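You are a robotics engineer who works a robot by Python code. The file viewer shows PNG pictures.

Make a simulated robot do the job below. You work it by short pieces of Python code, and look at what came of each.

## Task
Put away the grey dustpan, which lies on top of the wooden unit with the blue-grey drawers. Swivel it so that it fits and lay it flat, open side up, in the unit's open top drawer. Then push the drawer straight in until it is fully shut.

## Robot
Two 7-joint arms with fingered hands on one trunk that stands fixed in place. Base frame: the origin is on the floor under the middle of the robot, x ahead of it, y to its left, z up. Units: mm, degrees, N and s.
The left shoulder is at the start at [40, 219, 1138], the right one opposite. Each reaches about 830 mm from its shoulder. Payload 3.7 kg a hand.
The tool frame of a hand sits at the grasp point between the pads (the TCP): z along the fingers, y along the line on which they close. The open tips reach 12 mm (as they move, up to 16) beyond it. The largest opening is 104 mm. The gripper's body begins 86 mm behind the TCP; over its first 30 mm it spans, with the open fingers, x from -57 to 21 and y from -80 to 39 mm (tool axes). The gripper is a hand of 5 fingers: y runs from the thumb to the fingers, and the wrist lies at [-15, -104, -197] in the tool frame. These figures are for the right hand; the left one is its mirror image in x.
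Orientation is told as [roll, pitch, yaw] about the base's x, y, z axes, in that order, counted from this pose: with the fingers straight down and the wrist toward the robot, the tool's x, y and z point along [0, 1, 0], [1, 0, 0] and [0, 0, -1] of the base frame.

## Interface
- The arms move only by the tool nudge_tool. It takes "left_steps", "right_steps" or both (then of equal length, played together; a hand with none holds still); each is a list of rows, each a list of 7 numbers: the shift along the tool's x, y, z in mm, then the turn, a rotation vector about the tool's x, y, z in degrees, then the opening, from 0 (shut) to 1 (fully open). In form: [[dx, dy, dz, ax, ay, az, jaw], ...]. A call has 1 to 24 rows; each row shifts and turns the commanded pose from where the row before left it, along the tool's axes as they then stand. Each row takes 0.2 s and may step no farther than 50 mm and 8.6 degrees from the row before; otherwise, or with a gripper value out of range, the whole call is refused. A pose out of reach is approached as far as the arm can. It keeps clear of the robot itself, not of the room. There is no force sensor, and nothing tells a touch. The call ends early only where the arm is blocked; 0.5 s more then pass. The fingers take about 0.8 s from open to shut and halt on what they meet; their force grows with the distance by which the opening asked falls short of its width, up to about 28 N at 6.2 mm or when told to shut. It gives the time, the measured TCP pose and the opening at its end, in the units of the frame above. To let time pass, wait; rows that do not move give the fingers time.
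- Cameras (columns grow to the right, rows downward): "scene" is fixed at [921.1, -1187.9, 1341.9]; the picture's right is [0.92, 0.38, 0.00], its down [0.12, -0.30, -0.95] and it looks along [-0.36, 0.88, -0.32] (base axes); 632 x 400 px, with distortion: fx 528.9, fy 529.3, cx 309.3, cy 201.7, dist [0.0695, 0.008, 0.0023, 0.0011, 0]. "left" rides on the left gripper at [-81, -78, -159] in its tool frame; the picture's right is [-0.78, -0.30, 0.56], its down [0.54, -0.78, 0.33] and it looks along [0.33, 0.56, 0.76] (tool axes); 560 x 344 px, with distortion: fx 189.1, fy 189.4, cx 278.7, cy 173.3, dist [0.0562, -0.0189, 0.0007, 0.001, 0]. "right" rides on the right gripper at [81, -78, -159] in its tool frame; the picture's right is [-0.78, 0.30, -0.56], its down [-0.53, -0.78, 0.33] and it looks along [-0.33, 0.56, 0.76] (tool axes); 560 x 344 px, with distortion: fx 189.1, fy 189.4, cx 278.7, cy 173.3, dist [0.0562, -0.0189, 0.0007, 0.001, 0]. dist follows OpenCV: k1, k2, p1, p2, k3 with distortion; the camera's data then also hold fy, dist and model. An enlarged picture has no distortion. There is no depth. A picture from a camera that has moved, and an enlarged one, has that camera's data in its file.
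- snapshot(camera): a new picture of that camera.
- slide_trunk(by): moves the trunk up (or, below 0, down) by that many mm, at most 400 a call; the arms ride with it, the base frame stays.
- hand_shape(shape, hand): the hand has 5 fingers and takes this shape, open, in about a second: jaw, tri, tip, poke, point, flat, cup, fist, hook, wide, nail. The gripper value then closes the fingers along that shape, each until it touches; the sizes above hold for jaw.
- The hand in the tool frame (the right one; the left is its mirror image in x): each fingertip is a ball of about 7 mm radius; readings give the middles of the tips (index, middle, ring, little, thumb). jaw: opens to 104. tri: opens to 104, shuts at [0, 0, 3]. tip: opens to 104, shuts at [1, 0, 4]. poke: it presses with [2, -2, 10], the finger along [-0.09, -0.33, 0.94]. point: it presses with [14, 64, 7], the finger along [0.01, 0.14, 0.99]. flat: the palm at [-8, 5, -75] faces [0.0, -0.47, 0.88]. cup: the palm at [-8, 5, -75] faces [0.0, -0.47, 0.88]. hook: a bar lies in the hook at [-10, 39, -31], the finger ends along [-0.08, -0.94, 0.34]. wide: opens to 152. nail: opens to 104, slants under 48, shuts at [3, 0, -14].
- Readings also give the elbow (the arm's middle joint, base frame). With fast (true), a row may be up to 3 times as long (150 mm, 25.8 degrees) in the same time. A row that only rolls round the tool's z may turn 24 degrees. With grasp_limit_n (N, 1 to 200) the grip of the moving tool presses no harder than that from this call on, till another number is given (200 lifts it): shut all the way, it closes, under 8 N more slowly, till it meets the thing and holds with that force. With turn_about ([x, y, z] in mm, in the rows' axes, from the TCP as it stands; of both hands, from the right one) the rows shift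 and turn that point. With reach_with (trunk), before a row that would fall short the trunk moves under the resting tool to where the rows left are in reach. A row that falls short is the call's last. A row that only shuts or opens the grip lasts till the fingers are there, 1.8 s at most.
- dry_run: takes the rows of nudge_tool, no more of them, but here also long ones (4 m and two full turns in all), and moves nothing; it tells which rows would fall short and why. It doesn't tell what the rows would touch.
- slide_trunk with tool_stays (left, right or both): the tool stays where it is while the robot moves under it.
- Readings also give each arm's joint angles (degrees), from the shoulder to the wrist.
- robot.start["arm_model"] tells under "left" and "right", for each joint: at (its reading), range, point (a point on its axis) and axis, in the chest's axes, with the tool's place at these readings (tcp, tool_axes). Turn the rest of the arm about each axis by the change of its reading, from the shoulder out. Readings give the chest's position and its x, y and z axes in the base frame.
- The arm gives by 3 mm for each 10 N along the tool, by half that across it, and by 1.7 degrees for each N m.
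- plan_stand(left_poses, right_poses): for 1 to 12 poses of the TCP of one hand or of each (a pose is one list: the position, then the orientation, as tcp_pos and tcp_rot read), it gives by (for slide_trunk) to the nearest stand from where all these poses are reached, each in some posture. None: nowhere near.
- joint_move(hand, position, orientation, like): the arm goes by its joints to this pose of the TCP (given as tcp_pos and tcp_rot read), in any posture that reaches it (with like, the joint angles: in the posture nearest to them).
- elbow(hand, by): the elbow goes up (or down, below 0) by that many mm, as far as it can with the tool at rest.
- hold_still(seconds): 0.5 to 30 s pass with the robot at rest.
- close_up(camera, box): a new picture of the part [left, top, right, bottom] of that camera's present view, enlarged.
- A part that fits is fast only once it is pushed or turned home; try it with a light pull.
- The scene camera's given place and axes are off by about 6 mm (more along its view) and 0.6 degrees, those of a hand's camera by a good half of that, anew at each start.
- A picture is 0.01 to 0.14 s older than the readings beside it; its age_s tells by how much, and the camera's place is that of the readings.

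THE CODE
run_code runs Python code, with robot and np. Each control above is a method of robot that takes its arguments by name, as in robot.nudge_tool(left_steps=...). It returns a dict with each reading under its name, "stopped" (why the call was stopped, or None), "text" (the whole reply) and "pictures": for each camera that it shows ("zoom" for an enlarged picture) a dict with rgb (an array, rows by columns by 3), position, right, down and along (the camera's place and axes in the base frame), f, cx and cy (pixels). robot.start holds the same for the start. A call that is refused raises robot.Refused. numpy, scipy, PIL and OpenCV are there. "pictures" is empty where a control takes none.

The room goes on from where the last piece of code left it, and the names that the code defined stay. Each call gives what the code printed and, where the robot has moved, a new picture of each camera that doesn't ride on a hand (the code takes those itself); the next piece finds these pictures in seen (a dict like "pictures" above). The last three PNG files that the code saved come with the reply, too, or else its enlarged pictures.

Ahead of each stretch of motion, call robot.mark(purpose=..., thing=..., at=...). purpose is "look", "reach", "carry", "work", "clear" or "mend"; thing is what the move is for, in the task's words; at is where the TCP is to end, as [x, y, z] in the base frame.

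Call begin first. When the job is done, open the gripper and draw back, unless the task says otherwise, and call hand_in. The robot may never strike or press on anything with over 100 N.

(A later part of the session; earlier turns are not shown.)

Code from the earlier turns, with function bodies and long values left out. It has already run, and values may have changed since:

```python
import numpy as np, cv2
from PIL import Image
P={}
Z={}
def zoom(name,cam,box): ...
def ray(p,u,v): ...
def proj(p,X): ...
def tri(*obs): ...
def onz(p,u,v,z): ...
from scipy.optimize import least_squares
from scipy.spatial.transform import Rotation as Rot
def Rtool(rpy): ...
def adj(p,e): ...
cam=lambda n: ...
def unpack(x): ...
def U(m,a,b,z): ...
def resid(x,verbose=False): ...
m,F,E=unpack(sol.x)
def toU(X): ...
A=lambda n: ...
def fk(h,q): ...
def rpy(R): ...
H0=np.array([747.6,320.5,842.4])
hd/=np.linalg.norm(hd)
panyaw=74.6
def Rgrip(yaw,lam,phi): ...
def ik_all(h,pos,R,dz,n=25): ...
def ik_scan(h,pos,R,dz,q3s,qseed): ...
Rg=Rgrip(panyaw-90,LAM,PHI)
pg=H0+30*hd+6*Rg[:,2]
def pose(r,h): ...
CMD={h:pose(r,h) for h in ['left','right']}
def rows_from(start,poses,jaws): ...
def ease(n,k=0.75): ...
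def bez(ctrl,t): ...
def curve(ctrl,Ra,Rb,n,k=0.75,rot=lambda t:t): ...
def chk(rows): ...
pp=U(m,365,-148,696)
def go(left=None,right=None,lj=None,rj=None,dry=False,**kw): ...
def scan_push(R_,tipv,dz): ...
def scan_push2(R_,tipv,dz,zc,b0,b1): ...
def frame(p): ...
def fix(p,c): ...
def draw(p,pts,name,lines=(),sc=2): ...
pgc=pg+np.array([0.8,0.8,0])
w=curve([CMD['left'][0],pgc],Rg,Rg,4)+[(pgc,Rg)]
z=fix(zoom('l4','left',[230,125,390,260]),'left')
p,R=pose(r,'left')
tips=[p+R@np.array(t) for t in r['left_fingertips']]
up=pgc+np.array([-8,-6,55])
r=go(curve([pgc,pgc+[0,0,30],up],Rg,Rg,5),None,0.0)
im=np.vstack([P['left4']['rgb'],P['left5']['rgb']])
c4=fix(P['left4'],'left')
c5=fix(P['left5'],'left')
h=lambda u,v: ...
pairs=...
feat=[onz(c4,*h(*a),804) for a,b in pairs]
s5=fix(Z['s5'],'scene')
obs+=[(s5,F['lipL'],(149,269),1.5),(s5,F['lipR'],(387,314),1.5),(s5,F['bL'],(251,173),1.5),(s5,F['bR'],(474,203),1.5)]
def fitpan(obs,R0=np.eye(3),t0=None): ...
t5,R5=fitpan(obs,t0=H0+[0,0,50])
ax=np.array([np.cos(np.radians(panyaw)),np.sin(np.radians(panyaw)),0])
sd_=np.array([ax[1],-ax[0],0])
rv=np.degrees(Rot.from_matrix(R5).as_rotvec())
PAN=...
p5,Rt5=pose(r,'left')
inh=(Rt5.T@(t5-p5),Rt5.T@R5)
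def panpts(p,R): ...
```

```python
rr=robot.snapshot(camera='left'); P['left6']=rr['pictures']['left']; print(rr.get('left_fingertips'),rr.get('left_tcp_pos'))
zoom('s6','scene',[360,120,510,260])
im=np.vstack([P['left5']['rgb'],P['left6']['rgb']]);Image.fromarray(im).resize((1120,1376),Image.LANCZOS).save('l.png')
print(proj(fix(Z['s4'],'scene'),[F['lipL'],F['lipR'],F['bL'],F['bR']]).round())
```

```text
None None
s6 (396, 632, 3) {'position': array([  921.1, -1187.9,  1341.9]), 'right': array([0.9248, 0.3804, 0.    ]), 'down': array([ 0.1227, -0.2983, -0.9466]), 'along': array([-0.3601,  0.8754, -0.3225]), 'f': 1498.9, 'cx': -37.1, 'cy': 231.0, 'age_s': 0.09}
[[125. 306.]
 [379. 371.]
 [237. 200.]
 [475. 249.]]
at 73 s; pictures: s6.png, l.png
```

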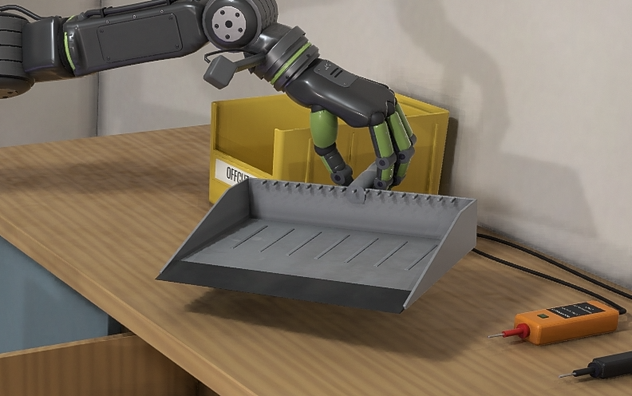

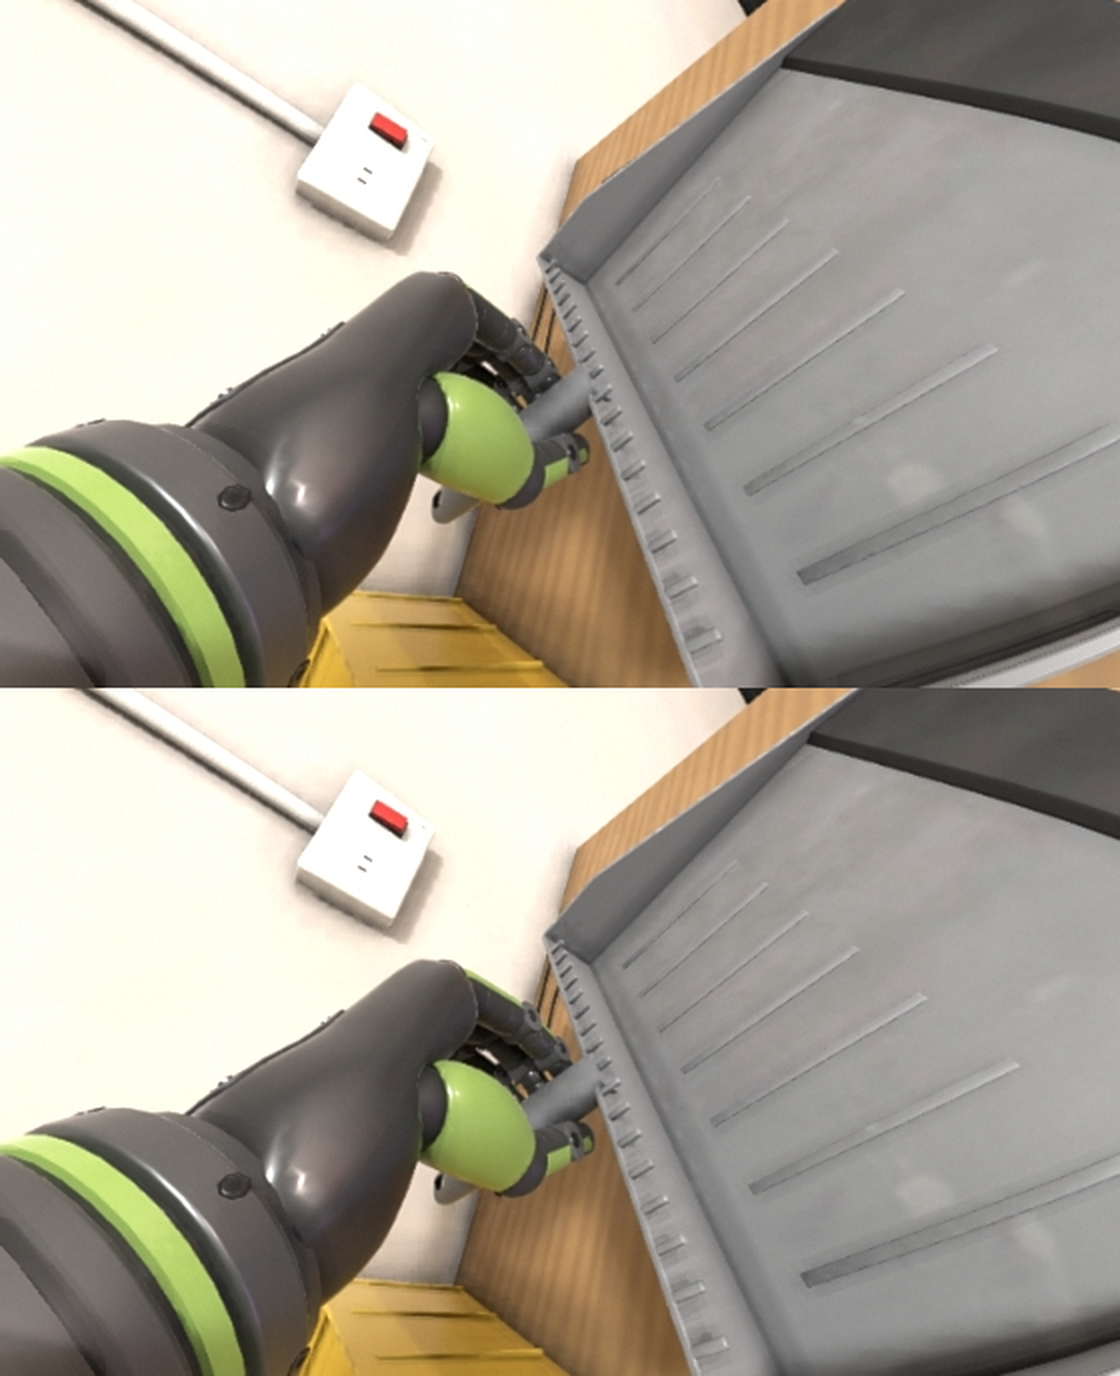

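```python
ims=[]
for i in range(3):
    r=robot.hold_still(seconds=0.5); print(r['t'],r['left_opening'],r['left_fingertips'],r['left_tcp_pos'],r['left_tcp_rot'])
    a=robot.snapshot(camera='left')['pictures']['left']; b=robot.close_up(camera='scene',box=[360,120,510,260])['pictures']['zoom']
    ims.append(np.hstack([a['rgb'],b['rgb'][:344]]))
P['left7']=a; Z['s7']=b
Image.fromarray(np.vstack(ims)).save('seq.png')
```

```text
76.8 12.1 [[-6.8, 12.0, 4.1], [10.9, 10.2, 2.8], [27.1, 11.6, -1.4], [43.0, 13.6, -11.7], [0.4, -19.9, 2.5]] [750.0, 343.8, 893.9] [10.9, -13.9, -15.3]
77.4 12.1 [[-6.8, 12.0, 4.1], [10.9, 10.2, 2.8], [27.1, 11.6, -1.4], [43.4, 11.7, -12.8], [0.4, -19.9, 2.5]] [749.9, 343.9, 893.9] [10.9, -13.9, -15.3]
77.9 12.0 [[-6.8, 12.0, 4.1], [10.9, 10.2, 2.8], [27.1, 11.6, -1.4], [43.6, 11.0, -12.1], [0.4, -19.9, 2.5]] [749.8, 343.9, 893.9] [10.8, -13.8, -15.4]
at 78 s; pictures: scene, seq.png
```

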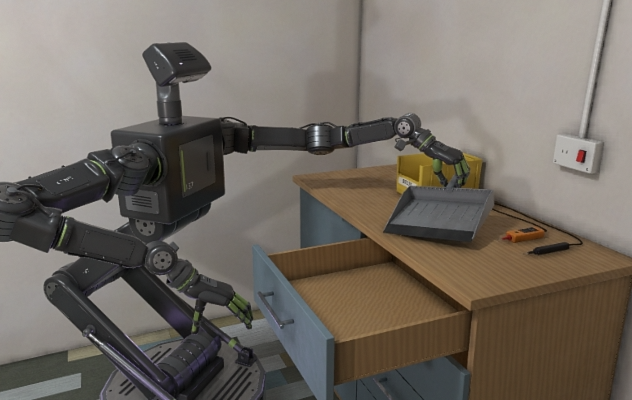

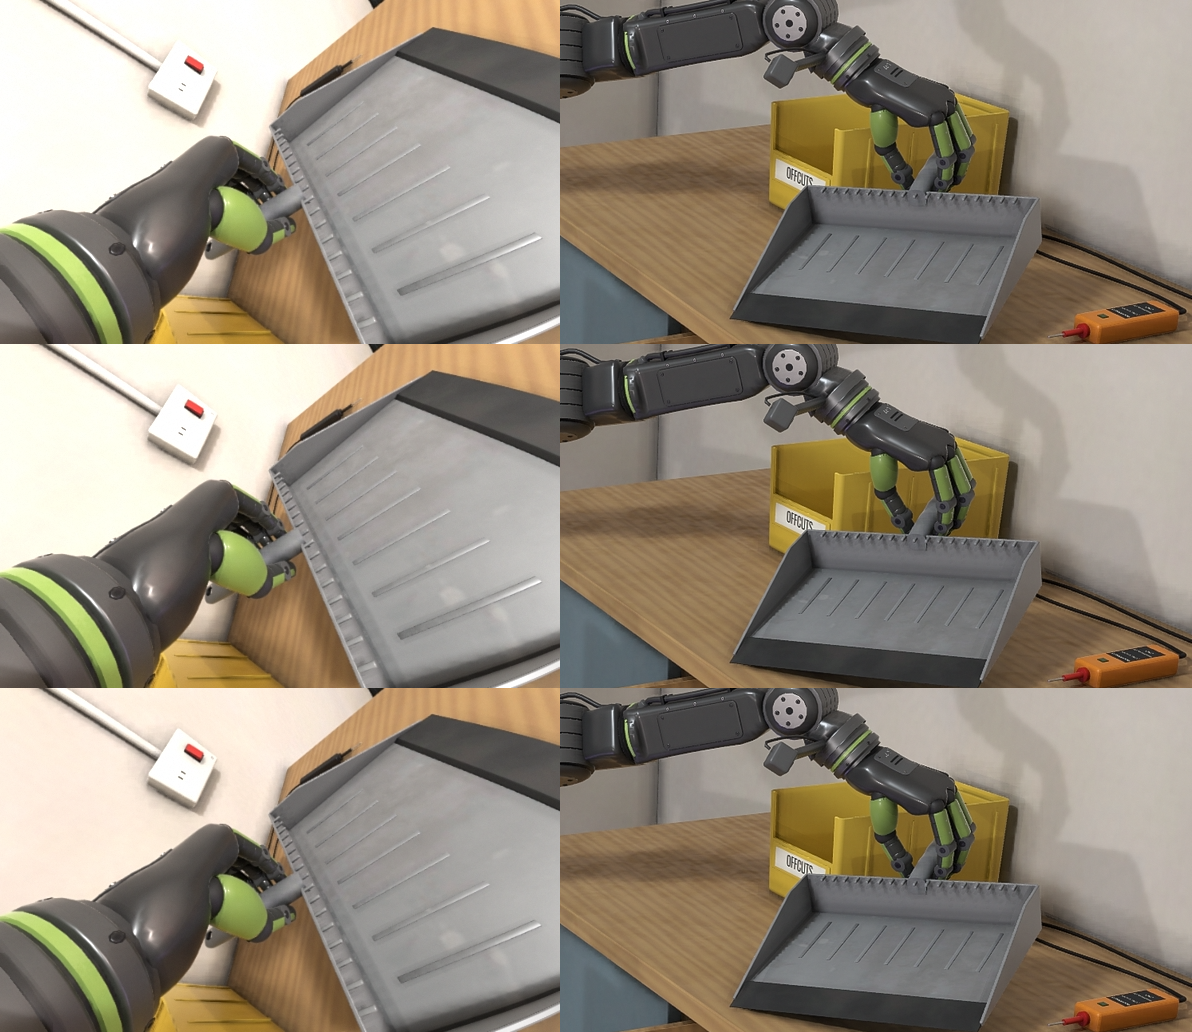

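```python
r=robot.hold_still(seconds=0.5); print(r['t'],r['left_opening'],r['left_fingertips'],r['left_tcp_pos'],r['left_tcp_rot'])
P['left7']=robot.snapshot(camera='left')['pictures']['left']
Image.fromarray(P['left7']['rgb']).resize((1120,688),Image.LANCZOS).save('l.png')
zoom('s7','scene',[370,160,510,255])
zoom('s7h','scene',[425,155,485,200])
```

```text
82.1 12.1 [[-6.7, 12.6, 3.6], [8.3, 12.7, 3.0], [26.7, 11.8, 0.1], [41.9, 11.6, -12.2], [-0.5, -19.2, 2.7]] [750.0, 343.6, 894.0] [10.8, -13.9, -15.3]
s7 (396, 632, 3) {'position': array([  921.1, -1187.9,  1341.9]), 'right': array([0.9248, 0.3804, 0.    ]), 'down': array([ 0.1227, -0.2983, -0.9466]), 'along': array([-0.3601,  0.8754, -0.3225]), 'f': 2208.8, 'cx': -225.1, 'cy': 173.9, 'age_s': 0.106}
s7h (396, 632, 3) {'position': array([  921.1, -1187.9,  1341.9]), 'right': array([0.9248, 0.3804, 0.    ]), 'down': array([ 0.1227, -0.2983, -0.9466]), 'along': array([-0.3601,  0.8754, -0.3225]), 'f': 4672.3, 'cx': -962.4, 'cy': 411.4, 'age_s': 0.102}
at 83 s; pictures: scene, l.png, s7.png, s7h.png
```

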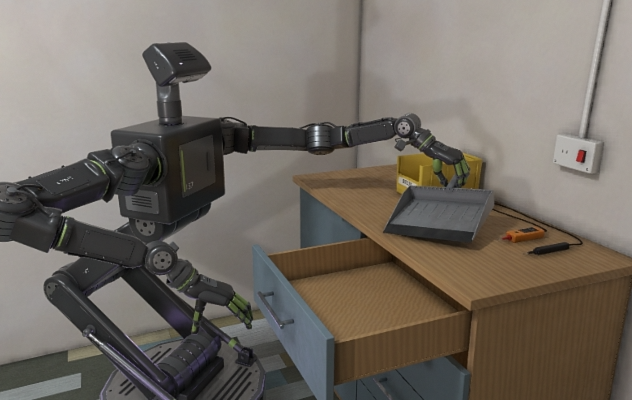

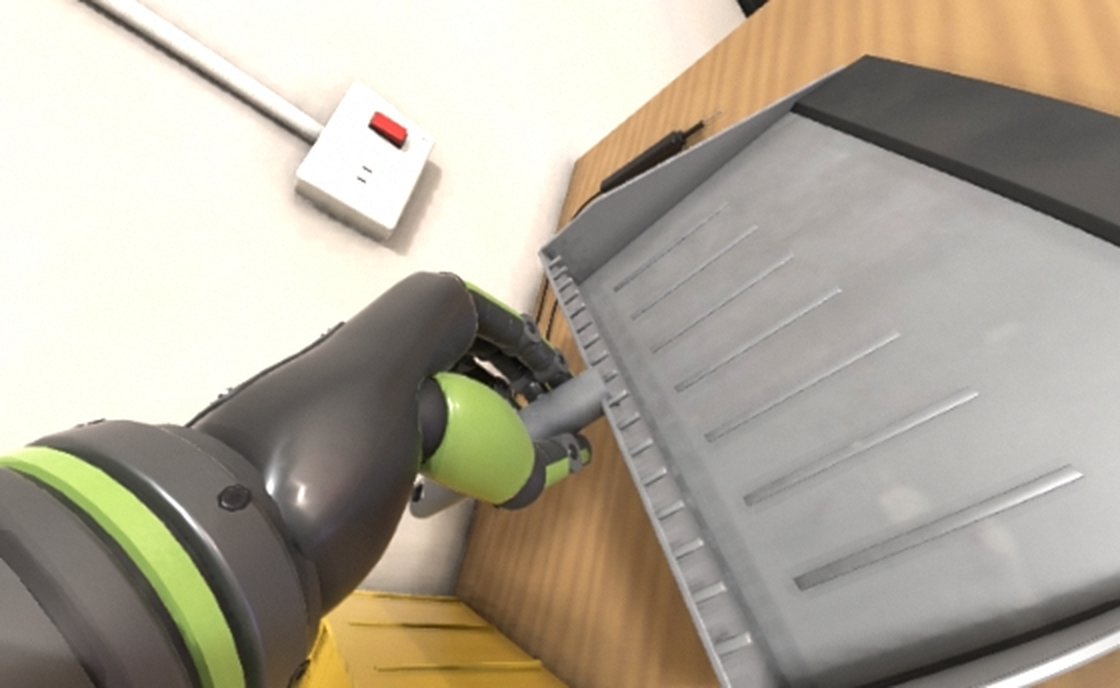

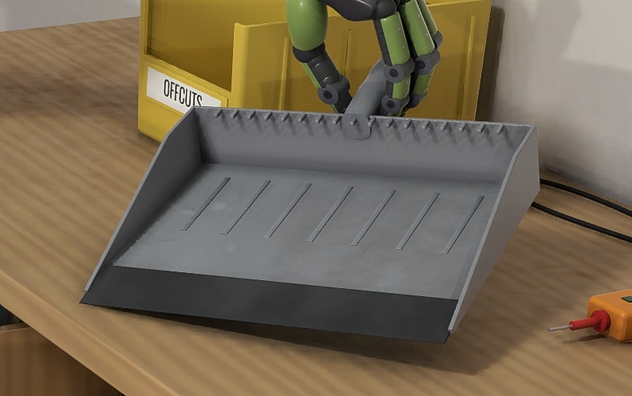

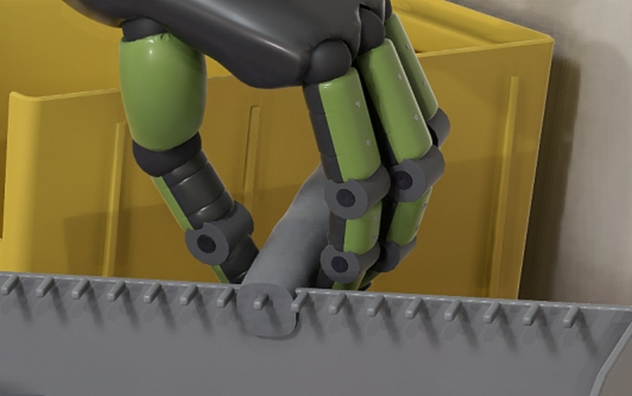

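```python
c3=fix(P['left3'],'left')
rib3=[(661,316),(676,342),(691,374),(710,410),(733,456),(762,512),(798,585)]
ribs_l=[(210,124),(214,146),(217,170),(220,194),(223,220),(227,247),(231,276)]
ribs_s=[(420,251),(377,240),(335,229),(293,219),(251,210),(212,200),(174,191)]
ribs_sb=[(471,213),(428,204),(386,194),(345,185),(305,176),(266,167),(227,158)]
RB=[tri((c3,*h(*a)),(A('s_pan'),*b),(A('l_pan'),*c)) for a,b,c in zip(rib3,ribs_sb,ribs_l)]
for x in RB: print(x)
RB=[x[0] for x in RB]
rib3f=[(760,238),(787,258),(818,288),(857,324),(906,369),(970,430),(1053,508)]
RF=[tri((c3,*h(*a)),(A('s_pan'),*b))[0] for a,b in zip(rib3f,ribs_s)]; print(np.array(RF))
c7=fix(P['left7'],'left'); s7=fix(Z['s7'],'scene')
obs=[(c7,X,h(*uv),1.) for X,uv in zip(RB,[(615,290),(633,319),(653,352),(677,388),(707,438),(746,501),(797,583)])]
obs+=[(c7,X,h(*uv),1.) for X,uv in zip(RF[2:],[(792,256),(839,289),(897,334),(975,393),(1078,471)])]
obs+=[(c7,F['lipR'],h(866,55),1.),(c7,F['bR'],h(539,252),1.),(c7,F['hole'],h(418,493),1.5)]
obs+=[(s7,F['lipL'],(79,303),1.5),(s7,F['lipR'],(445,344),1.5),(s7,F['bL'],(193,106),1.5),(s7,F['bR'],(536,125),1.5)]
t7,R7=fitpan(obs,t0=H0+[0,0,50])
rv=np.degrees(Rot.from_matrix(R7).as_rotvec()); print('t',t7-H0,'roll',rv@ax,'pitch',rv@sd_,'yaw',rv[2])
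for k,X in PAN.items(): print(k,(R7@(X-H0)+t7).round(1))
p7,Rt7=pose(r,'left')
for s_ in [0,20,30,40,57,72,128]: print(s_,(Rt7.T@(t7+s_*R7@hd-p7)).round(1))
```

```text
(array([828.5, 276. , 805. ]), [0.6, 0.9, 0.6])
(array([799.6, 282.6, 804.9]), [0.8, 1.1, 0.5])
(array([770.5, 290.9, 805.3]), [0.7, 1.0, 0.6])
(array([742. , 298.2, 805.7]), [0.6, 0.5, 0.1])
(array([713.2, 306.5, 805.8]), [0.7, 0.3, 0.4])
(array([684.5, 313.9, 806.2]), [0.6, 0.3, 0.3])
(array([655.4, 321.9, 806.5]), [0.2, 0.0, 0.2])
[[805.6 197.7 804.4]
 [777.4 203.1 805.6]
 [748.6 211.3 805.7]
 [719.7 218.9 805.8]
 [690.7 226.2 805.6]
 [662.  234.4 805.7]
 [633.9 241.6 805.9]]
res [-0.3  0.3 -0.2 -1.  -0.4 -0.8 -0.2  0.3 -0.3  0.3 -0.1 -0.2  0.8  1.3
 -0.4 -0.3 -0.7  0.3  0.6 -0.2  0.2  0.1 -0.3 -0.1  0.  -0.6 -0.  -0.2
 -0.7  0.4 -0.5  0.1  0.3  0.6  1.1  0.3 -0.4  1.6]
t [-5.67321775 -5.74185274 47.84927784] roll -5.463572765413839 pitch 10.181942314000425 yaw 5.147284551935522
lipL [594.8 137.4 801.8]
lipR [830.7  93.4 826.9]
bL [623.9 338.6 884.1]
bR [859.  293.8 908.8]
bL0 [630.2 345.7 837.8]
bR0 [865.2 300.9 862.4]
tip [762.9 436.7 923. ]
0 [-30.1  -1.1  -2.1]
20 [-10.2  -1.7  -3.8]
30 [-0.2 -2.  -4.7]
40 [ 9.7 -2.2 -5.5]
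57 [26.7 -2.7 -7. ]
72 [41.6 -3.2 -8.3]
128 [ 97.4  -4.8 -13.1]
at 83 s; pictures: none, as the robot has not moved
```

```python
def watch(n):
    global r
    for i in range(n):
        r=robot.hold_still(seconds=0.5); print(r['t'],r['left_opening'],r['left_fingertips'])
watch(8)
print('limit 16')
robot.mark(purpose='mend',thing='grey dustpan',at=[float(v) for v in CMD['left'][0].round()])
r=robot.nudge_tool(left_steps=[[0,0,0,0,0,0,0.0]],grasp_limit_n=16)
watch(8)
zoom('s8','scene',[370,160,510,255])
```

```text
86.8 11.4 [[-6.7, 12.6, 3.6], [10.6, 11.7, 4.7], [26.7, 11.8, 0.1], [41.9, 11.6, -12.2], [-0.5, -19.2, 2.7]]
87.4 11.4 [[-6.7, 12.6, 3.6], [10.6, 11.7, 4.7], [26.7, 11.8, 0.1], [41.9, 11.6, -12.2], [-0.5, -19.2, 2.7]]
87.9 11.5 [[-6.7, 12.6, 3.6], [9.6, 12.3, 3.1], [25.5, 12.4, 0.3], [41.9, 11.6, -12.2], [-0.5, -19.2, 2.7]]
88.4 11.4 [[-6.7, 12.6, 3.6], [9.5, 12.1, 3.7], [25.5, 12.4, 0.3], [41.9, 11.6, -12.2], [-0.5, -19.2, 2.7]]
88.9 11.4 [[-6.7, 12.6, 3.6], [9.5, 12.1, 3.7], [25.5, 12.4, 0.3], [41.9, 11.6, -12.2], [-0.5, -19.2, 2.7]]
89.4 11.4 [[-6.7, 12.6, 3.6], [9.5, 12.1, 3.7], [25.5, 12.4, 0.3], [41.9, 11.6, -12.2], [-0.5, -19.2, 2.7]]
90.0 11.4 [[-6.7, 12.6, 3.6], [9.5, 12.1, 3.7], [25.5, 12.4, 0.3], [41.9, 11.6, -12.2], [-0.5, -19.2, 2.7]]
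90.5 11.4 [[-6.7, 12.6, 3.6], [9.5, 12.1, 3.7], [25.5, 12.4, 0.3], [41.9, 11.6, -12.2], [-0.5, -19.2, 2.7]]
limit 16
91.7 14.2 [[-5.2, 12.9, 4.1], [11.1, 12.0, 3.9], [25.5, 12.4, 0.3], [41.9, 12.8, -13.0], [-0.5, -19.2, 2.7]]
92.2 14.3 [[-4.8, 13.0, 3.7], [11.1, 12.0, 3.9], [27.2, 12.2, 0.1], [41.8, 12.4, -12.2], [-0.5, -19.2, 2.7]]
92.7 14.0 [[-4.8, 13.0, 3.7], [11.1, 12.0, 3.9], [27.2, 12.2, 0.1], [42.7, 12.7, -11.9], [-0.5, -19.2, 2.7]]
93.3 14.0 [[-4.8, 13.0, 3.7], [11.1, 12.0, 3.9], [27.2, 12.2, 0.1], [42.7, 12.7, -11.9], [-0.5, -19.2, 2.7]]
93.8 14.0 [[-4.8, 13.0, 3.7], [11.1, 12.0, 3.9], [27.2, 12.2, 0.1], [42.7, 12.7, -11.9], [-0.5, -19.2, 2.7]]
94.3 14.0 [[-4.8, 13.0, 3.7], [11.1, 12.0, 3.9], [27.2, 12.2, 0.1], [42.7, 12.7, -11.9], [-0.5, -19.2, 2.7]]
94.8 13.4 [[-4.8, 13.0, 3.7], [11.1, 12.0, 3.9], [27.2, 12.2, 0.1], [43.5, 12.8, -11.6], [-0.5, -19.2, 2.7]]
95.3 13.4 [[-4.8, 13.0, 3.7], [11.1, 12.0, 3.9], [27.2, 12.2, 0.1], [43.4, 11.3, -11.3], [-0.5, -19.2, 2.7]]
s8 (396, 632, 3) {'position': array([  921.1, -1187.9,  1341.9]), 'right': array([0.9248, 0.3804, 0.    ]), 'down': array([ 0.1227, -0.2983, -0.9466]), 'along': array([-0.3601,  0.8754, -0.3225]), 'f': 2208.8, 'cx': -225.1, 'cy': 173.9, 'age_s': 0.077}
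at 95 s; pictures: scene, s8.png
```

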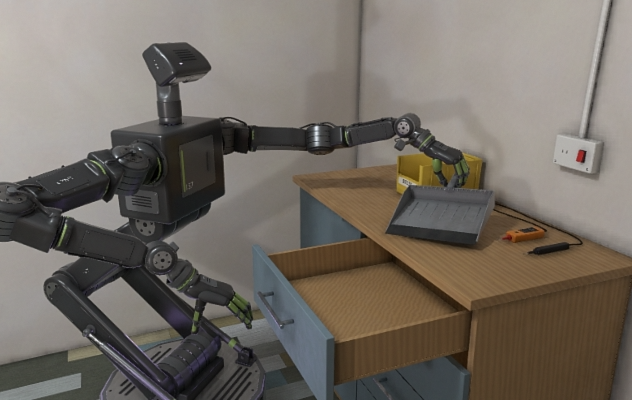

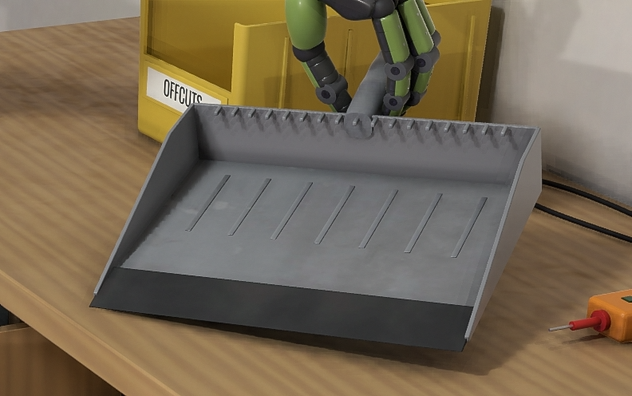

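```python
def rep(nm,t,R):
    rv=np.degrees(Rot.from_matrix(R).as_rotvec()); print(nm,'t',(t-H0).round(1),'roll %.1f pitch %.1f yaw %.1f'%(rv@ax,rv@sd_,rv[2]))
def lobs(c,rb,rf,bR):
    return [(c,X,h(*uv),1.) for X,uv in zip(RB,rb)]+[(c,X,h(*uv),1.) for X,uv in zip(RF[3:6],rf)]+[(c,F['bR'],h(*bR),1.)]
sh=lambda L:[(u,v-688) for u,v in L]
rep('left4',*fitpan(lobs(c4,[a for a,b in pairs[:7]],[a for a,b in pairs[7:10]],(553,250))))
rep('left5',*fitpan(lobs(c5,sh([b for a,b in pairs[:7]]),sh([b for a,b in pairs[7:10]]),(538,256)),t0=H0+[0,0,50]))
c6=fix(P['left6'],'left')
rep('left6',*fitpan(lobs(c6,sh([(624,967),(642,994),(661,1031),(683,1072),(714,1124),(754,1189),(805,1281)]),sh([(856,949),(924,997),(1015,1063)]),(545,935-688)),t0=H0+[0,0,50]))
def sobs(c,L): return [(c,F[k],uv,1.) for k,uv in zip(['lipL','lipR','bL','bR'],L)]
def fit_s(c,L,t):
    def f(x):
        R=Rot.from_rotvec(x[3:]).as_matrix()
        return np.r_[np.concatenate([(proj(cc,R@(X-H0)+x[:3])[0]-uv) for cc,X,uv,sg in sobs(c,L)]),(x[:3]-t)/3]
    s=least_squares(f,np.r_[t,0,0,0]); return s.x[:3],Rot.from_rotvec(s.x[3:]).as_matrix()
rep('s5',*fit_s(s5,[(149,269),(387,314),(251,173),(474,203)],t5))
rep('s6',*fit_s(s5,[(155,279),(401,313),(250,178),(475,199)],t5))
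rep('s7',*fit_s(s7,[(79,303),(445,344),(193,106),(536,125)],t7))
t8,R8=fit_s(s7,[(89,307),(461,352),(195,104),(540,128)],t7); rep('s8',t8,R8)
for k,X in PAN.items(): print(k,(R8@(X-H0)+t8).round(1),toU(R8@(X-H0)+t8))
```

```text
res [ 0.2  0.6  0.3 -0.8 -0.  -0.4 -0.  -0.5 -0.4 -0.6 -0.  -0.2  0.3  0.6
 -0.2  0.1  0.8  0.1 -0.5  0.2 -0.3  0.7]
left4 t [ 0.2 -0.1  0.3] roll -0.2 pitch -1.2 yaw 1.3
res [ 0.1  0.5 -0.1 -0.1 -0.2 -0.6  0.3 -1.  -0.3  0.1 -0.6 -0.1  0.6  0.1
 -0.  -0.   0.7 -0.3 -0.4  0.6 -0.   0.7]
left5 t [-3.7 -3.5 52.5] roll -3.2 pitch -1.1 yaw 5.1
res [ 0.2  0.3 -0.   0.4 -0.2 -0.8  0.7 -1.2 -0.2 -0.8 -0.6 -0.1  0.4  0.1
 -0.2  0.1  0.2 -0.1  0.1  0.8 -0.4  0.9]
left6 t [-7.  -5.1 51.6] roll -4.4 pitch 0.3 yaw 2.3
s5 t [-7.9 -2.4 51.9] roll -2.7 pitch 0.4 yaw 0.1
s6 t [-7.6 -2.8 51.2] roll -4.6 pitch 1.0 yaw 2.4
s7 t [-6.  -6.2 48.9] roll -5.7 pitch 10.4 yaw 5.2
s8 t [-4.  -3.8 48.2] roll -4.1 pitch 11.3 yaw 7.2
lipL [602.  135.8 800.5] [388.6  22.7 800.5]
lipR [839.8 100.3 821.1] [195.8 166.2 821.1]
bL [624.7 336.1 886.8] [514.6 180.1 886.8]
bR [861.7 299.9 906.9] [321.8 322.5 906.9]
bL0 [629.9 344.4 840.5] [516.8 189.7 840.5]
bR0 [866.9 308.3 860.6] [324.  332.1 860.6]
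tip [760.4 438.7 925.7] [491.6 348.7 925.7]
at 95 s; pictures: none, as the robot has not moved
```

```python
dn=np.array([750.5,346.5,841.5])
robot.mark(purpose='mend',thing='grey dustpan',at=[float(v) for v in dn.round()])
w=curve([CMD['left'][0],dn],Rg,Rg,6)+[(dn,Rg),(dn,Rg)]
r=go(w,None,[0]*7+[0.36])
P['left9']=robot.snapshot(camera='left')['pictures']['left']
Image.fromarray(P['left9']['rgb']).resize((1120,688),Image.LANCZOS).save('l.png')
zoom('s9','scene',[370,165,510,260])
```

```text
left err [-0.7 -1.5 -1.3] [ 0.  -0.2 -0.1]
t: 97.9
left_tcp_pos: [749.8, 345.0, 840.2]
left_tcp_rot: [11.1, -14.2, -15.5]
left_opening: 36.6
left_shape: jaw
left_fingertips: [[-5.6, 25.4, 3.3], [11.1, 25.7, 4.2], [28.0, 25.5, 0.2], [41.9, 27.3, -11.6], [0.5, -26.8, 3.3]]
left_joint angles: [78.2, 34.2, -59.6, 46.7, 62.7, -47.8, -9.0]
left_elbow: [306.8, 385.8, 966.0]
right_tcp_pos: [333.3, -289.0, 690.9]
right_tcp_rot: [0.2, -4.9, 34.8]
right_opening: 103.9
right_shape: jaw
right_fingertips: [[6.7, 57.3, 2.7], [-11.2, 58.9, 3.4], [-27.7, 58.2, -0.6], [-43.5, 56.9, -19.0], [-0.4, -59.5, 1.7]]
right_joint angles: [57.1, 93.7, -89.7, 132.3, -125.6, 24.0, -160.9]
right_elbow: [40.8, -534.7, 1009.4]
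left joints allow a turn about the tool's z of: [20.0, -80.0]
trunk travel left (down, up): [-245.0, 226.0]
chest position: [1.1, -0.3, 1009.0]
chest axes: [[1.0, 0.0, -0.0012], [0.0, 1.0, 0.0005], [0.0012, -0.0005, 1.0]]
s9 (396, 632, 3) {'position': array([  921.1, -1187.9,  1341.9]), 'right': array([0.9248, 0.3804, 0.    ]), 'down': array([ 0.1227, -0.2983, -0.9466]), 'along': array([-0.3601,  0.8754, -0.3225]), 'f': 2210.7, 'cx': -225.5, 'cy': 153.1, 'age_s': 0.093}
at 98 s; pictures: scene, l.png, s9.png
```

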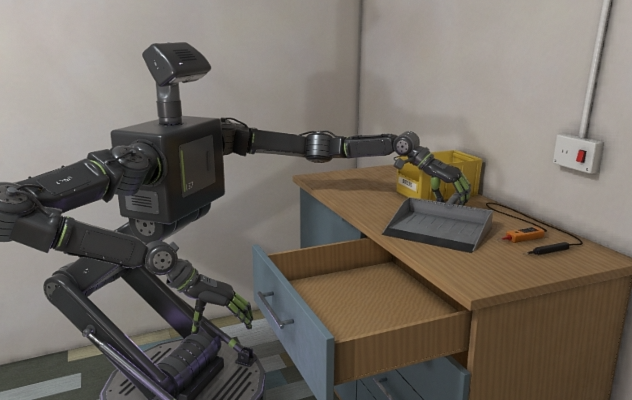

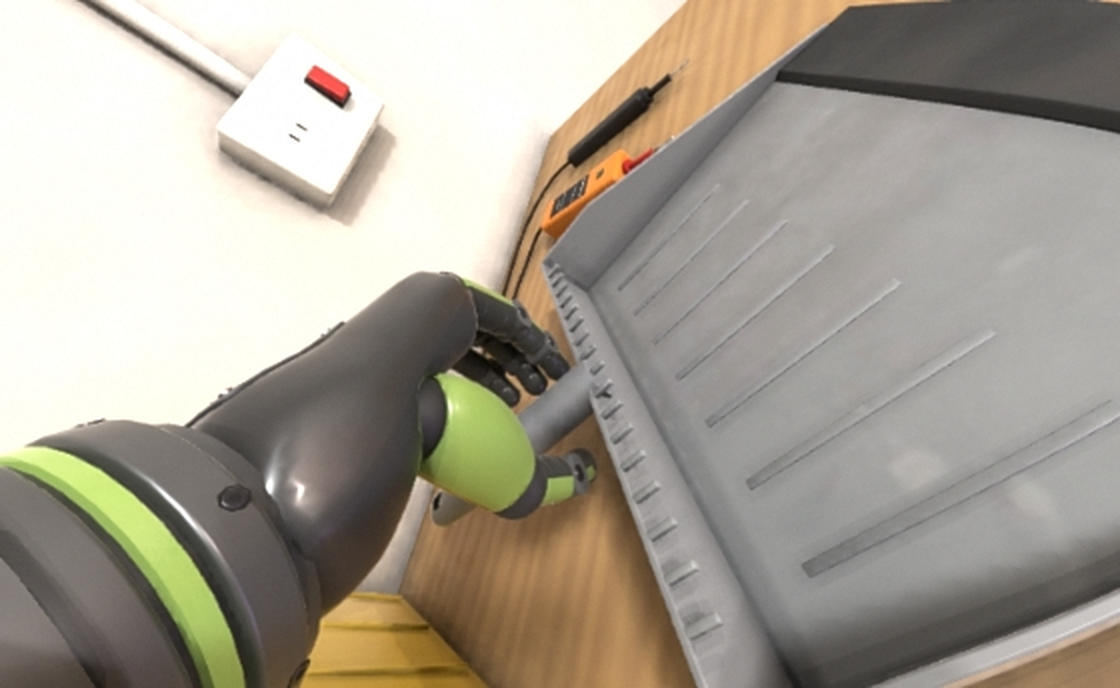

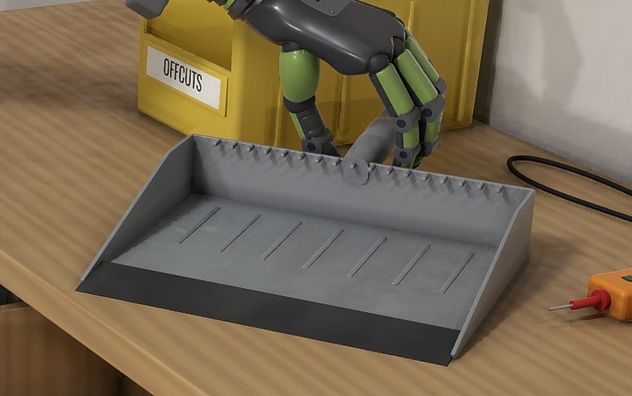

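```python
c9=fix(P['left9'],'left'); s9=fix(Z['s9'],'scene')
obs=lobs(c9,[(620,290),(636,314),(655,343),(678,378),(708,424),(750,486),(806,571)],[(832,247),(897,282),(993,334)],(544,262))+[(c9,F['lipR'],h(850,6),1.),(c9,F['hole'],h(438,506),1.5)]+sobs(s9,[(75,289),(448,366),(190,134),(535,189)])
t9,R9=fitpan(obs); rep('now',t9,R9)
yaw9=panyaw+np.degrees(Rot.from_matrix(R9).as_rotvec()[2])
Rz=lambda d:Rot.from_euler('z',d,degrees=True).as_matrix()
R9=Rz(yaw9-panyaw); t9[2]=H0[2]
LAM,PHI=14,17
Rg2=Rgrip(yaw9-90,LAM,PHI); pg2=t9+27*R9@hd+3.8*Rg2[:,2]+1.0*Rg2[:,1]
print(pg2.round(1),rpy(Rg2))
inh=(Rg2.T@(t9-pg2),Rg2.T@R9)
for s_ in [20,27,38,54,70]: print(s_,(inh[0]+s_*inh[1]@hd).round(1))
def tool_for(t,R,inh_):  # tool pose that puts the pan at (t,R)
    Rt=R@inh_[1].T; return t-Rt@inh_[0],Rt
tP=U(m,335,-151,m['zf']+H0[2]-801); RP=Rz(134.0-panyaw)
print({k:toU(RP@(X-H0)+tP).tolist() for k,X in PAN.items()})
CEN=H0-70*ax
def carry_path(t0,R0,inh_,n=15):
    c0=t0+R0@(CEN-H0); c1=tP+RP@(CEN-H0); c1[2]=c0[2]+45
    ctrl=[c0,c0+[0,0,85],c0+0.35*(c1-c0)+[0,0,60],c1+[0,0,30]-0.1*(c1-c0),c1]
    sm=lambda s:(lambda x:0.6*x+0.4*(3*x*x-2*x**3))(np.clip((s-0.06)/0.92,0,1))
    return [tool_for(c-R@(CEN-H0),R,inh_) for c,R in curve(ctrl,R0,RP,n,0.8,sm)]
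w1=carry_path(t9,R9,inh)
for p,R in w1:
    q=panpts(p,R); print(p.round(),{k:toU(q[k]).round().astype(int).tolist() for k in ['lipL','lipR','bR0','tip']},'wr',(p+R@[15,-104,-197]).round())
pl=tool_for(tP,RP,inh); w2=curve([w1[-1][0],pl[0]],w1[-1][1],pl[1],8)
print(chk(rows_from((pg2,Rg2),w1+w2,[0]*23)),pl[0].round(),rpy(pl[1]))
go([(pg2,Rg2)]+w1+w2,None,0.,dry=True)
```

```text
res [-0.6  0.4 -0.1 -0.4 -0.4 -0.2  0.  -0.5  0.1 -0.1 -0.3 -1.   1.   0.3
 -0.   0.6  1.2  0.2 -0.9 -0.4 -1.4  1.1 -0.9  0.  -0.3 -0.9 -1.4  0.4
 -0.2 -0.4  2.1 -0.3 -1.7  1.3]
now t [-3.8 -4.3  0.1] roll 0.2 pitch -0.0 yaw 7.4
[749.8 343.6 841.4] [ 17. -14.  -8.]
20 [-6.8 -1.2 -5.3]
27 [-0.  -1.  -3.8]
38 [10.7 -0.7 -1.4]
54 [26.4 -0.2  2. ]
70 [42.   0.3  5.4]
{'lipL': [125.0, -274.1, 656.8], 'lipR': [122.1, -32.9, 657.1], 'bL': [339.3, -271.3, 703.3], 'bR': [335.5, -30.8, 703.3], 'bL0': [339.3, -271.3, 656.0], 'bR0': [335.5, -30.8, 656.0], 'tip': [462.5, -147.9, 708.3]}
[749. 343. 851.] {'lipL': [384, 9, 811], 'lipR': [192, 155, 812], 'bR0': [322, 324, 810], 'tip': [492, 352, 863]} wr [ 597.  321. 1013.]
[747. 339. 867.] {'lipL': [382, 4, 827], 'lipR': [190, 151, 828], 'bR0': [321, 320, 826], 'tip': [491, 347, 879]} wr [ 595.  316. 1029.]
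[736. 326. 884.] {'lipL': [370, -10, 845], 'lipR': [185, 144, 845], 'bR0': [322, 308, 844], 'tip': [493, 328, 896]} wr [ 585.  297. 1046.]
[719. 305. 897.] {'lipL': [352, -34, 858], 'lipR': [176, 131, 858], 'bR0': [322, 286, 857], 'tip': [494, 297, 909]} wr [ 570.  267. 1059.]
[697. 277. 905.] {'lipL': [328, -62, 866], 'lipR': [165, 115, 866], 'bR0': [323, 259, 865], 'tip': [496, 257, 917]} wr [ 551.  229. 1067.]
[672. 246. 910.] {'lipL': [301, -93, 870], 'lipR': [155, 100, 870], 'bR0': [325, 228, 869], 'tip': [497, 210, 922]} wr [ 531.  184. 1072.]
[645. 212. 911.] {'lipL': [271, -122, 872], 'lipR': [146, 84, 872], 'bR0': [329, 194, 871], 'tip': [498, 158, 923]} wr [ 511.  135. 1073.]
[617. 176. 911.] {'lipL': [241, -150, 872], 'lipR': [139, 68, 872], 'bR0': [333, 158, 871], 'tip': [497, 103, 923]} wr [ 493.   85. 1073.]
[590. 140. 910.] {'lipL': [212, -176, 870], 'lipR': [135, 52, 871], 'bR0': [337, 120, 870], 'tip': [494, 48, 922]} wr [ 476.   36. 1072.]
[566. 104. 908.] {'lipL': [187, -200, 868], 'lipR': [132, 35, 868], 'bR0': [340, 84, 867], 'tip': [489, -3, 920]} wr [ 462.  -10. 1070.]
[544.  72. 904.] {'lipL': [165, -221, 865], 'lipR': [130, 18, 865], 'bR0': [341, 49, 864], 'tip': [483, -50, 916]} wr [ 450.  -50. 1066.]
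[526.  43. 900.] {'lipL': [148, -239, 861], 'lipR': [128, 1, 861], 'bR0': [340, 19, 860], 'tip': [476, -88, 912]} wr [ 440.  -85. 1062.]
[512.  20. 896.] {'lipL': [136, -255, 856], 'lipR': [126, -14, 856], 'bR0': [339, -6, 855], 'tip': [470, -119, 908]} wr [ 432. -111. 1058.]
[503.   4. 891.] {'lipL': [128, -266, 851], 'lipR': [124, -25, 852], 'bR0': [338, -23, 850], 'tip': [465, -140, 903]} wr [ 426. -129. 1053.]
[499.  -3. 886.] {'lipL': [125, -274, 847], 'lipR': [122, -33, 847], 'bR0': [336, -31, 846], 'tip': [462, -148, 898]} wr [ 423. -137. 1048.]
(np.float64(45.3), np.float64(6.3)) [499.  -3. 696.] [ 17. -14.  44.]
left 24 (np.float64(45.3), np.float64(10.6))
every row is in reach
left fingertips at the last pose, as now bent (base frame): [[519.0, 11.0, 697.0], [507.0, 22.0, 702.0], [495.0, 31.0, 710.0], [487.0, 37.0, 726.0], [478.0, -22.0, 687.0]]
at 102 s; pictures: scene
```

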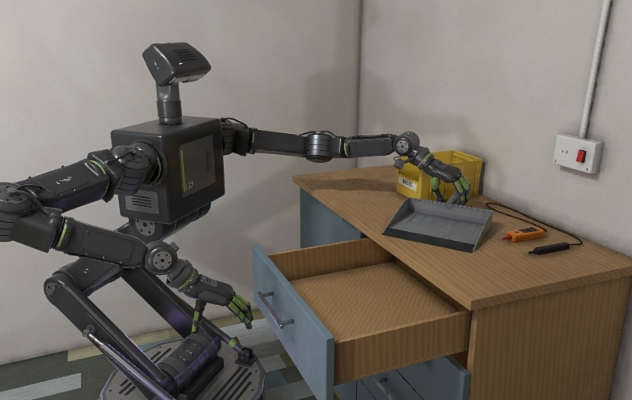

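```python
import time
QUAD=np.array([F['lipL'],F['lipR'],np.r_[F['lipR'][:2]+43*ax[:2]-2*sd_[:2],807.5],np.r_[F['lipL'][:2]+43*ax[:2]+2*sd_[:2],807.5]])
def mom(M):
    cx,cy=M['m10']/M['m00'],M['m01']/M['m00']
    return np.array([cx,cy,np.degrees(0.5*np.arctan2(2*M['mu11'],M['mu20']-M['mu02']))]),abs(M['m00'])
def lip_fit(c,t,R):
    """c: corrected scene picture; (t,R): expected pan pose. Returns the pose turned about the grip, and a flag."""
    g=t+27*R@hd
    pm=lambda Rx:mom(cv2.moments(proj(c,(Rx@R@(QUAD-H0-27*hd).T).T+g).astype(np.float32)))
    e,area=pm(np.eye(3))
    im=cv2.GaussianBlur(c['rgb'],(0,0),1).astype(int)
    mask=((im.max(2)<62)&(im.max(2)-im.min(2)<12)).astype(np.uint8)
    mask=cv2.morphologyEx(mask,cv2.MORPH_OPEN,np.ones((5,5),np.uint8))
    nlab,lab,st,cen=cv2.connectedComponentsWithStats(mask)
    best=None
    for i in range(1,nlab):
        if not 0.6*area<st[i,4]<2.2*area: continue
        o,a_=mom(cv2.moments((lab==i).astype(np.uint8),True))
        d=np.hypot(*(o[:2]-e[:2]))+5*abs(o[2]-e[2])
        if best is None or d<best[0]: best=(d,o,a_)
    if best is None: return t,R,False,None
    s=least_squares(lambda x:(pm(Rot.from_rotvec(x).as_matrix())[0]-best[1])*[1,1,2],np.zeros(3),diff_step=None,jac=lambda x:np.stack([((pm(Rot.from_rotvec(x+d).as_matrix())[0]-pm(Rot.from_rotvec(x-d).as_matrix())[0])*[1,1,2])/0.01 for d in np.eye(3)*0.005],1),max_nfev=8)
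    Rx=Rot.from_rotvec(s.x).as_matrix(); ratio=best[2]/pm(Rx)[1]
    rv=np.degrees(s.x); d=(rv@R@ax,rv@R@sd_,rv[2])
    print('lip fit: roll %.1f pitch %.1f yaw %.1f, area ratio %.2f'%(*d,ratio))
    return g-27*Rx@R@hd,Rx@R,0.8<ratio<1.2,d
for nm,t,R in [('s9',t9,R9),('s_pan',H0,np.eye(3)),('s7',t7,np.eye(3)),('s8',t7,np.eye(3)),('s6',t5,np.eye(3)),('s5',t5,np.eye(3))]:
    t0=time.time(); o=lip_fit(fix(Z[nm],'scene'),t,R); print(nm,o[2],round(time.time()-t0,3))
hq=np.array(list(panpts(*w1[-1]).values())); print(proj(A('scene'),hq).round())
```

```text
lip fit: roll 8.3 pitch -3.3 yaw -2.4, area ratio 1.27
s9 False 0.186
lip fit: roll 7.5 pitch -3.6 yaw -1.8, area ratio 1.26
s_pan False 0.044
lip fit: roll 3.9 pitch 4.6 yaw 3.8, area ratio 1.25
s7 False 0.042
lip fit: roll 7.2 pitch 4.7 yaw 6.7, area ratio 1.26
s8 False 0.043
lip fit: roll -4.8 pitch 1.3 yaw 0.3, area ratio 0.99
s6 True 0.035
lip fit: roll 5.7 pitch -3.3 yaw -3.8, area ratio 1.34
s5 False 0.029
[[325. 278.]
 [425. 259.]
 [290. 223.]
 [378. 210.]
 [290. 241.]
 [378. 227.]
 [317. 199.]]
at 102 s; pictures: none, as the robot has not moved
```

```python
ims=[]
for nm in ['s9','s7']:
    im=cv2.GaussianBlur(Z[nm]['rgb'],(0,0),1).astype(int)
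    print(nm,[im[v,250].tolist() for v in range(250,335,5)])
    mask=((im.max(2)<62)&(im.max(2)-im.min(2)<12))
    o=Z[nm]['rgb'].copy(); o[mask]=[255,0,0]; ims.append(o)
Image.fromarray(np.vstack(ims)).save('m.png')
```

```text
s9 [[117, 120, 121], [118, 120, 122], [119, 122, 124], [120, 123, 124], [120, 124, 124], [121, 124, 124], [120, 123, 124], [119, 121, 123], [66, 67, 66], [61, 59, 58], [58, 57, 57], [56, 56, 55], [53, 54, 53], [51, 51, 52], [50, 51, 51], [64, 55, 46], [151, 122, 86]]
s7 [[127, 129, 131], [126, 130, 131], [127, 130, 131], [126, 130, 131], [126, 129, 131], [122, 126, 127], [63, 63, 63], [63, 61, 62], [62, 60, 60], [61, 60, 60], [57, 57, 58], [56, 56, 56], [54, 54, 55], [53, 54, 54], [53, 52, 52], [30, 25, 19], [29, 23, 16]]
at 102 s; pictures: m.png
```

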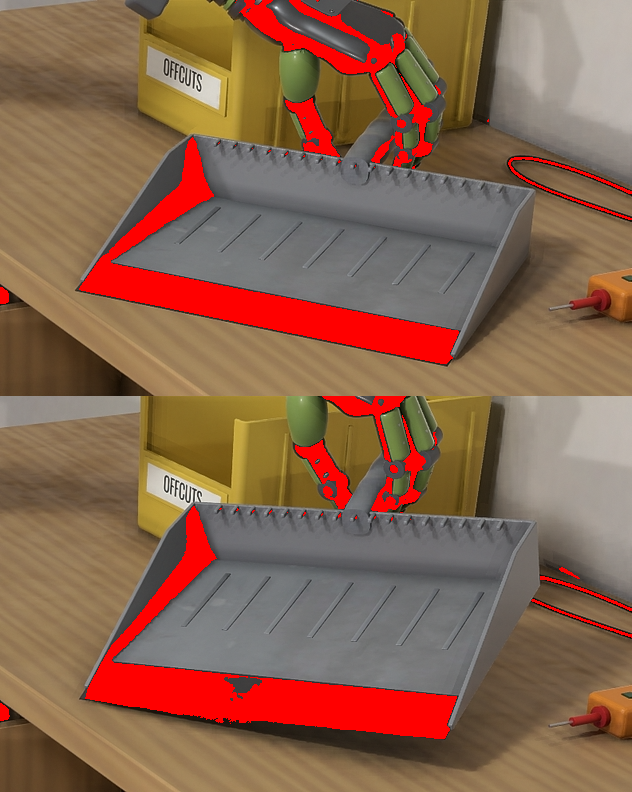

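```python
def lip_fit(c,t,R):
    g=t+27*R@hd
    W=lambda X,Rx=np.eye(3):(Rx@R@(np.atleast_2d(X)-H0-27*hd).T).T+g
    L,Rr_=F['lipL'],F['lipR']
    q=proj(c,W([L,Rr_,L+200*ax+[0,0,20],Rr_+200*ax+[0,0,20]]))
    un=lambda v:v/np.linalg.norm(v)
    dL=un(un(q[0]-q[1])+un(q[0]-q[2])); dR=un(un(q[1]-q[0])+un(q[1]-q[3]))
    box=[X+dz*np.array([0,0,1]) for X in [L-35*sd_-30*ax,Rr_+35*sd_-30*ax,L-35*sd_+60*ax,Rr_+35*sd_+60*ax] for dz in (-70,15)]
    roi=np.zeros(c['rgb'].shape[:2],np.uint8); cv2.fillConvexPoly(roi,cv2.convexHull(proj(c,W(box)).round().astype(np.int32)),1)
    im=cv2.GaussianBlur(c['rgb'],(0,0),1).astype(float)
    mask=((abs(im[...,0]-im[...,2])<0.16*im.max(2))&(im.max(2)>22)&(roi>0)).astype(np.uint8)
    mask=cv2.morphologyEx(mask,cv2.MORPH_OPEN,np.ones((3,3),np.uint8))
    nlab,lab,st,cen=cv2.connectedComponentsWithStats(mask)
    if nlab<2: return t,R,False,None
    vv,uu=np.nonzero(lab==1+np.argmax(st[1:,4])); pts=np.stack([uu,vv],1)
    o=np.array([pts[np.argmax(pts@d)]+2.5*d for d in (dL,dR)])
    s=least_squares(lambda x:(proj(c,W([L,Rr_],Rot.from_rotvec(x).as_matrix()))-o).ravel(),np.zeros(3),max_nfev=15)
    Rx=Rot.from_rotvec(s.x).as_matrix(); rv=np.degrees(s.x); d=np.array([rv@R@ax,rv@R@sd_,rv[2]])
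    print('corners',o.round().tolist(),'roll %.1f pitch %.1f yaw %.1f'%tuple(d),'res',s.fun.round(1))
    return g-27*Rx@R@hd,Rx@R,bool(abs(s.fun).max()<6),d
for nm,t,R in [('s9',t9,R9),('s_pan',H0,np.eye(3)),('s7',t7,np.eye(3)),('s8',t7,R9),('s6',t5,np.eye(3)),('s5',t5,np.eye(3))]:
    t0=time.time(); o=lip_fit(fix(Z[nm],'scene'),t,R); print(nm,o[2],round(time.time()-t0,3))
```

```text
corners [[77.0, 290.0], [447.0, 365.0]] roll 0.1 pitch -0.0 yaw 0.1 res [-2.6  0.1  1.5  0.1]
s9 True 0.054
corners [[59.0, 230.0], [402.0, 319.0]] roll -0.1 pitch -0.1 yaw 0.1 res [-3.4  0.2  1.6  0. ]
s_pan True 0.041
corners [[81.0, 301.0], [444.0, 344.0]] roll -5.7 pitch 8.7 yaw 4.5 res [-2.   0.5  1.  -0.1]
s7 True 0.041
corners [[91.0, 306.0], [461.0, 352.0]] roll -4.3 pitch 9.2 yaw 0.6 res [-3.9  0.8  2.1 -0.2]
s8 True 0.041
corners [[158.0, 277.0], [400.0, 313.0]] roll -4.5 pitch 1.1 yaw 1.3 res [-0.8  0.1  0.4 -0. ]
s6 True 0.039
corners [[152.0, 268.0], [386.0, 314.0]] roll -2.7 pitch 0.5 yaw -0.8 res [-2.   0.2  0.9 -0. ]
s5 True 0.039
at 102 s; pictures: none, as the robot has not moved
```

```python
robot.mark(purpose='mend',thing='grey dustpan',at=[float(v) for v in pg2.round()])
pg2c=pg2+np.array([0.6,1.2,0.8])
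w=curve([CMD['left'][0],pg2c],CMD['left'][1],Rg2,3)+[(pg2c,Rg2)]
r=go(w,None,[.36,.36,.36,0.0],grasp_limit_n=200)
z=fix(zoom('l10','left',[230,125,390,260]),'left')
p,R=pose(r,'left'); tips=[p+R@np.array(t) for t in r['left_fingertips']]
draw(z,[t9]+tips,'l10.png',[(t9,t9+128*R9@hd)])
zoom('s10','scene',[370,165,510,260]); lip_fit(fix(Z['s10'],'scene'),t9,R9)
for s_ in [20,27,38,54,70]: print(s_,(R.T@(t9+s_*R9@hd-p)).round(1))
```

```text
left err [-2.3 -1.4 -0.3] [ 0.2  0.5 -0.3]
t: 104.4
left_tcp_pos: [748.1, 343.4, 841.9]
left_tcp_rot: [17.1, -13.5, -8.3]
left_opening: 14.0
left_shape: jaw
left_fingertips: [[-7.0, 13.2, 3.5], [10.6, 13.7, 4.0], [27.7, 16.0, 0.6], [42.8, 9.7, -12.4], [-0.7, -18.4, 3.3]]
left_joint angles: [81.0, 34.2, -68.4, 52.4, 48.8, -50.6, 10.8]
left_elbow: [312.7, 380.3, 967.4]
right_tcp_pos: [333.3, -288.9, 690.9]
right_tcp_rot: [0.3, -5.0, 35.0]
right_opening: 103.9
right_shape: jaw
right_fingertips: [[6.7, 57.3, 2.7], [-11.2, 58.9, 3.4], [-27.7, 58.2, -0.6], [-43.5, 56.9, -19.0], [-0.4, -59.5, 1.7]]
right_joint angles: [57.5, 94.2, -89.1, 132.8, -123.9, 24.7, -162.0]
right_elbow: [38.3, -536.7, 1006.0]
left joints allow a turn about the tool's z of: [30.0, -70.0]
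trunk travel left (down, up): [-245.0, 226.0]
chest position: [1.3, -0.1, 1004.3]
chest axes: [[1.0, 0.0001, -0.0012], [-0.0001, 1.0, 0.0005], [0.0012, -0.0005, 1.0]]
l10 (344, 560, 3) {'position': array([626. , 237.6, 946.4]), 'right': array([-0.1925, -0.5569, -0.808 ]), 'down': array([-0.6212,  0.7065, -0.3389]), 'along': array([ 0.7596,  0.4368, -0.482 ]), 'f': 487.1, 'cx': 201.7, 'cy': 123.6, 'age_s': 0.016}
s10 (396, 632, 3) {'position': array([  921.1, -1187.9,  1341.9]), 'right': array([0.9248, 0.3804, 0.    ]), 'down': array([ 0.1227, -0.2983, -0.9466]), 'along': array([-0.3601,  0.8754, -0.3225]), 'f': 2210.7, 'cx': -225.5, 'cy': 153.1, 'age_s': 0.071}
corners [[82.0, 292.0], [455.0, 365.0]] roll 0.1 pitch -0.1 yaw 1.1 res [-2.7  0.1  1.6  0.1]
20 [-6.6  0.3 -4.3]
27 [ 0.2  0.4 -2.8]
38 [10.9  0.7 -0.5]
54 [26.6  1.1  2.9]
70 [42.2  1.4  6.4]
at 105 s; pictures: scene, l10.png, s10.png
```

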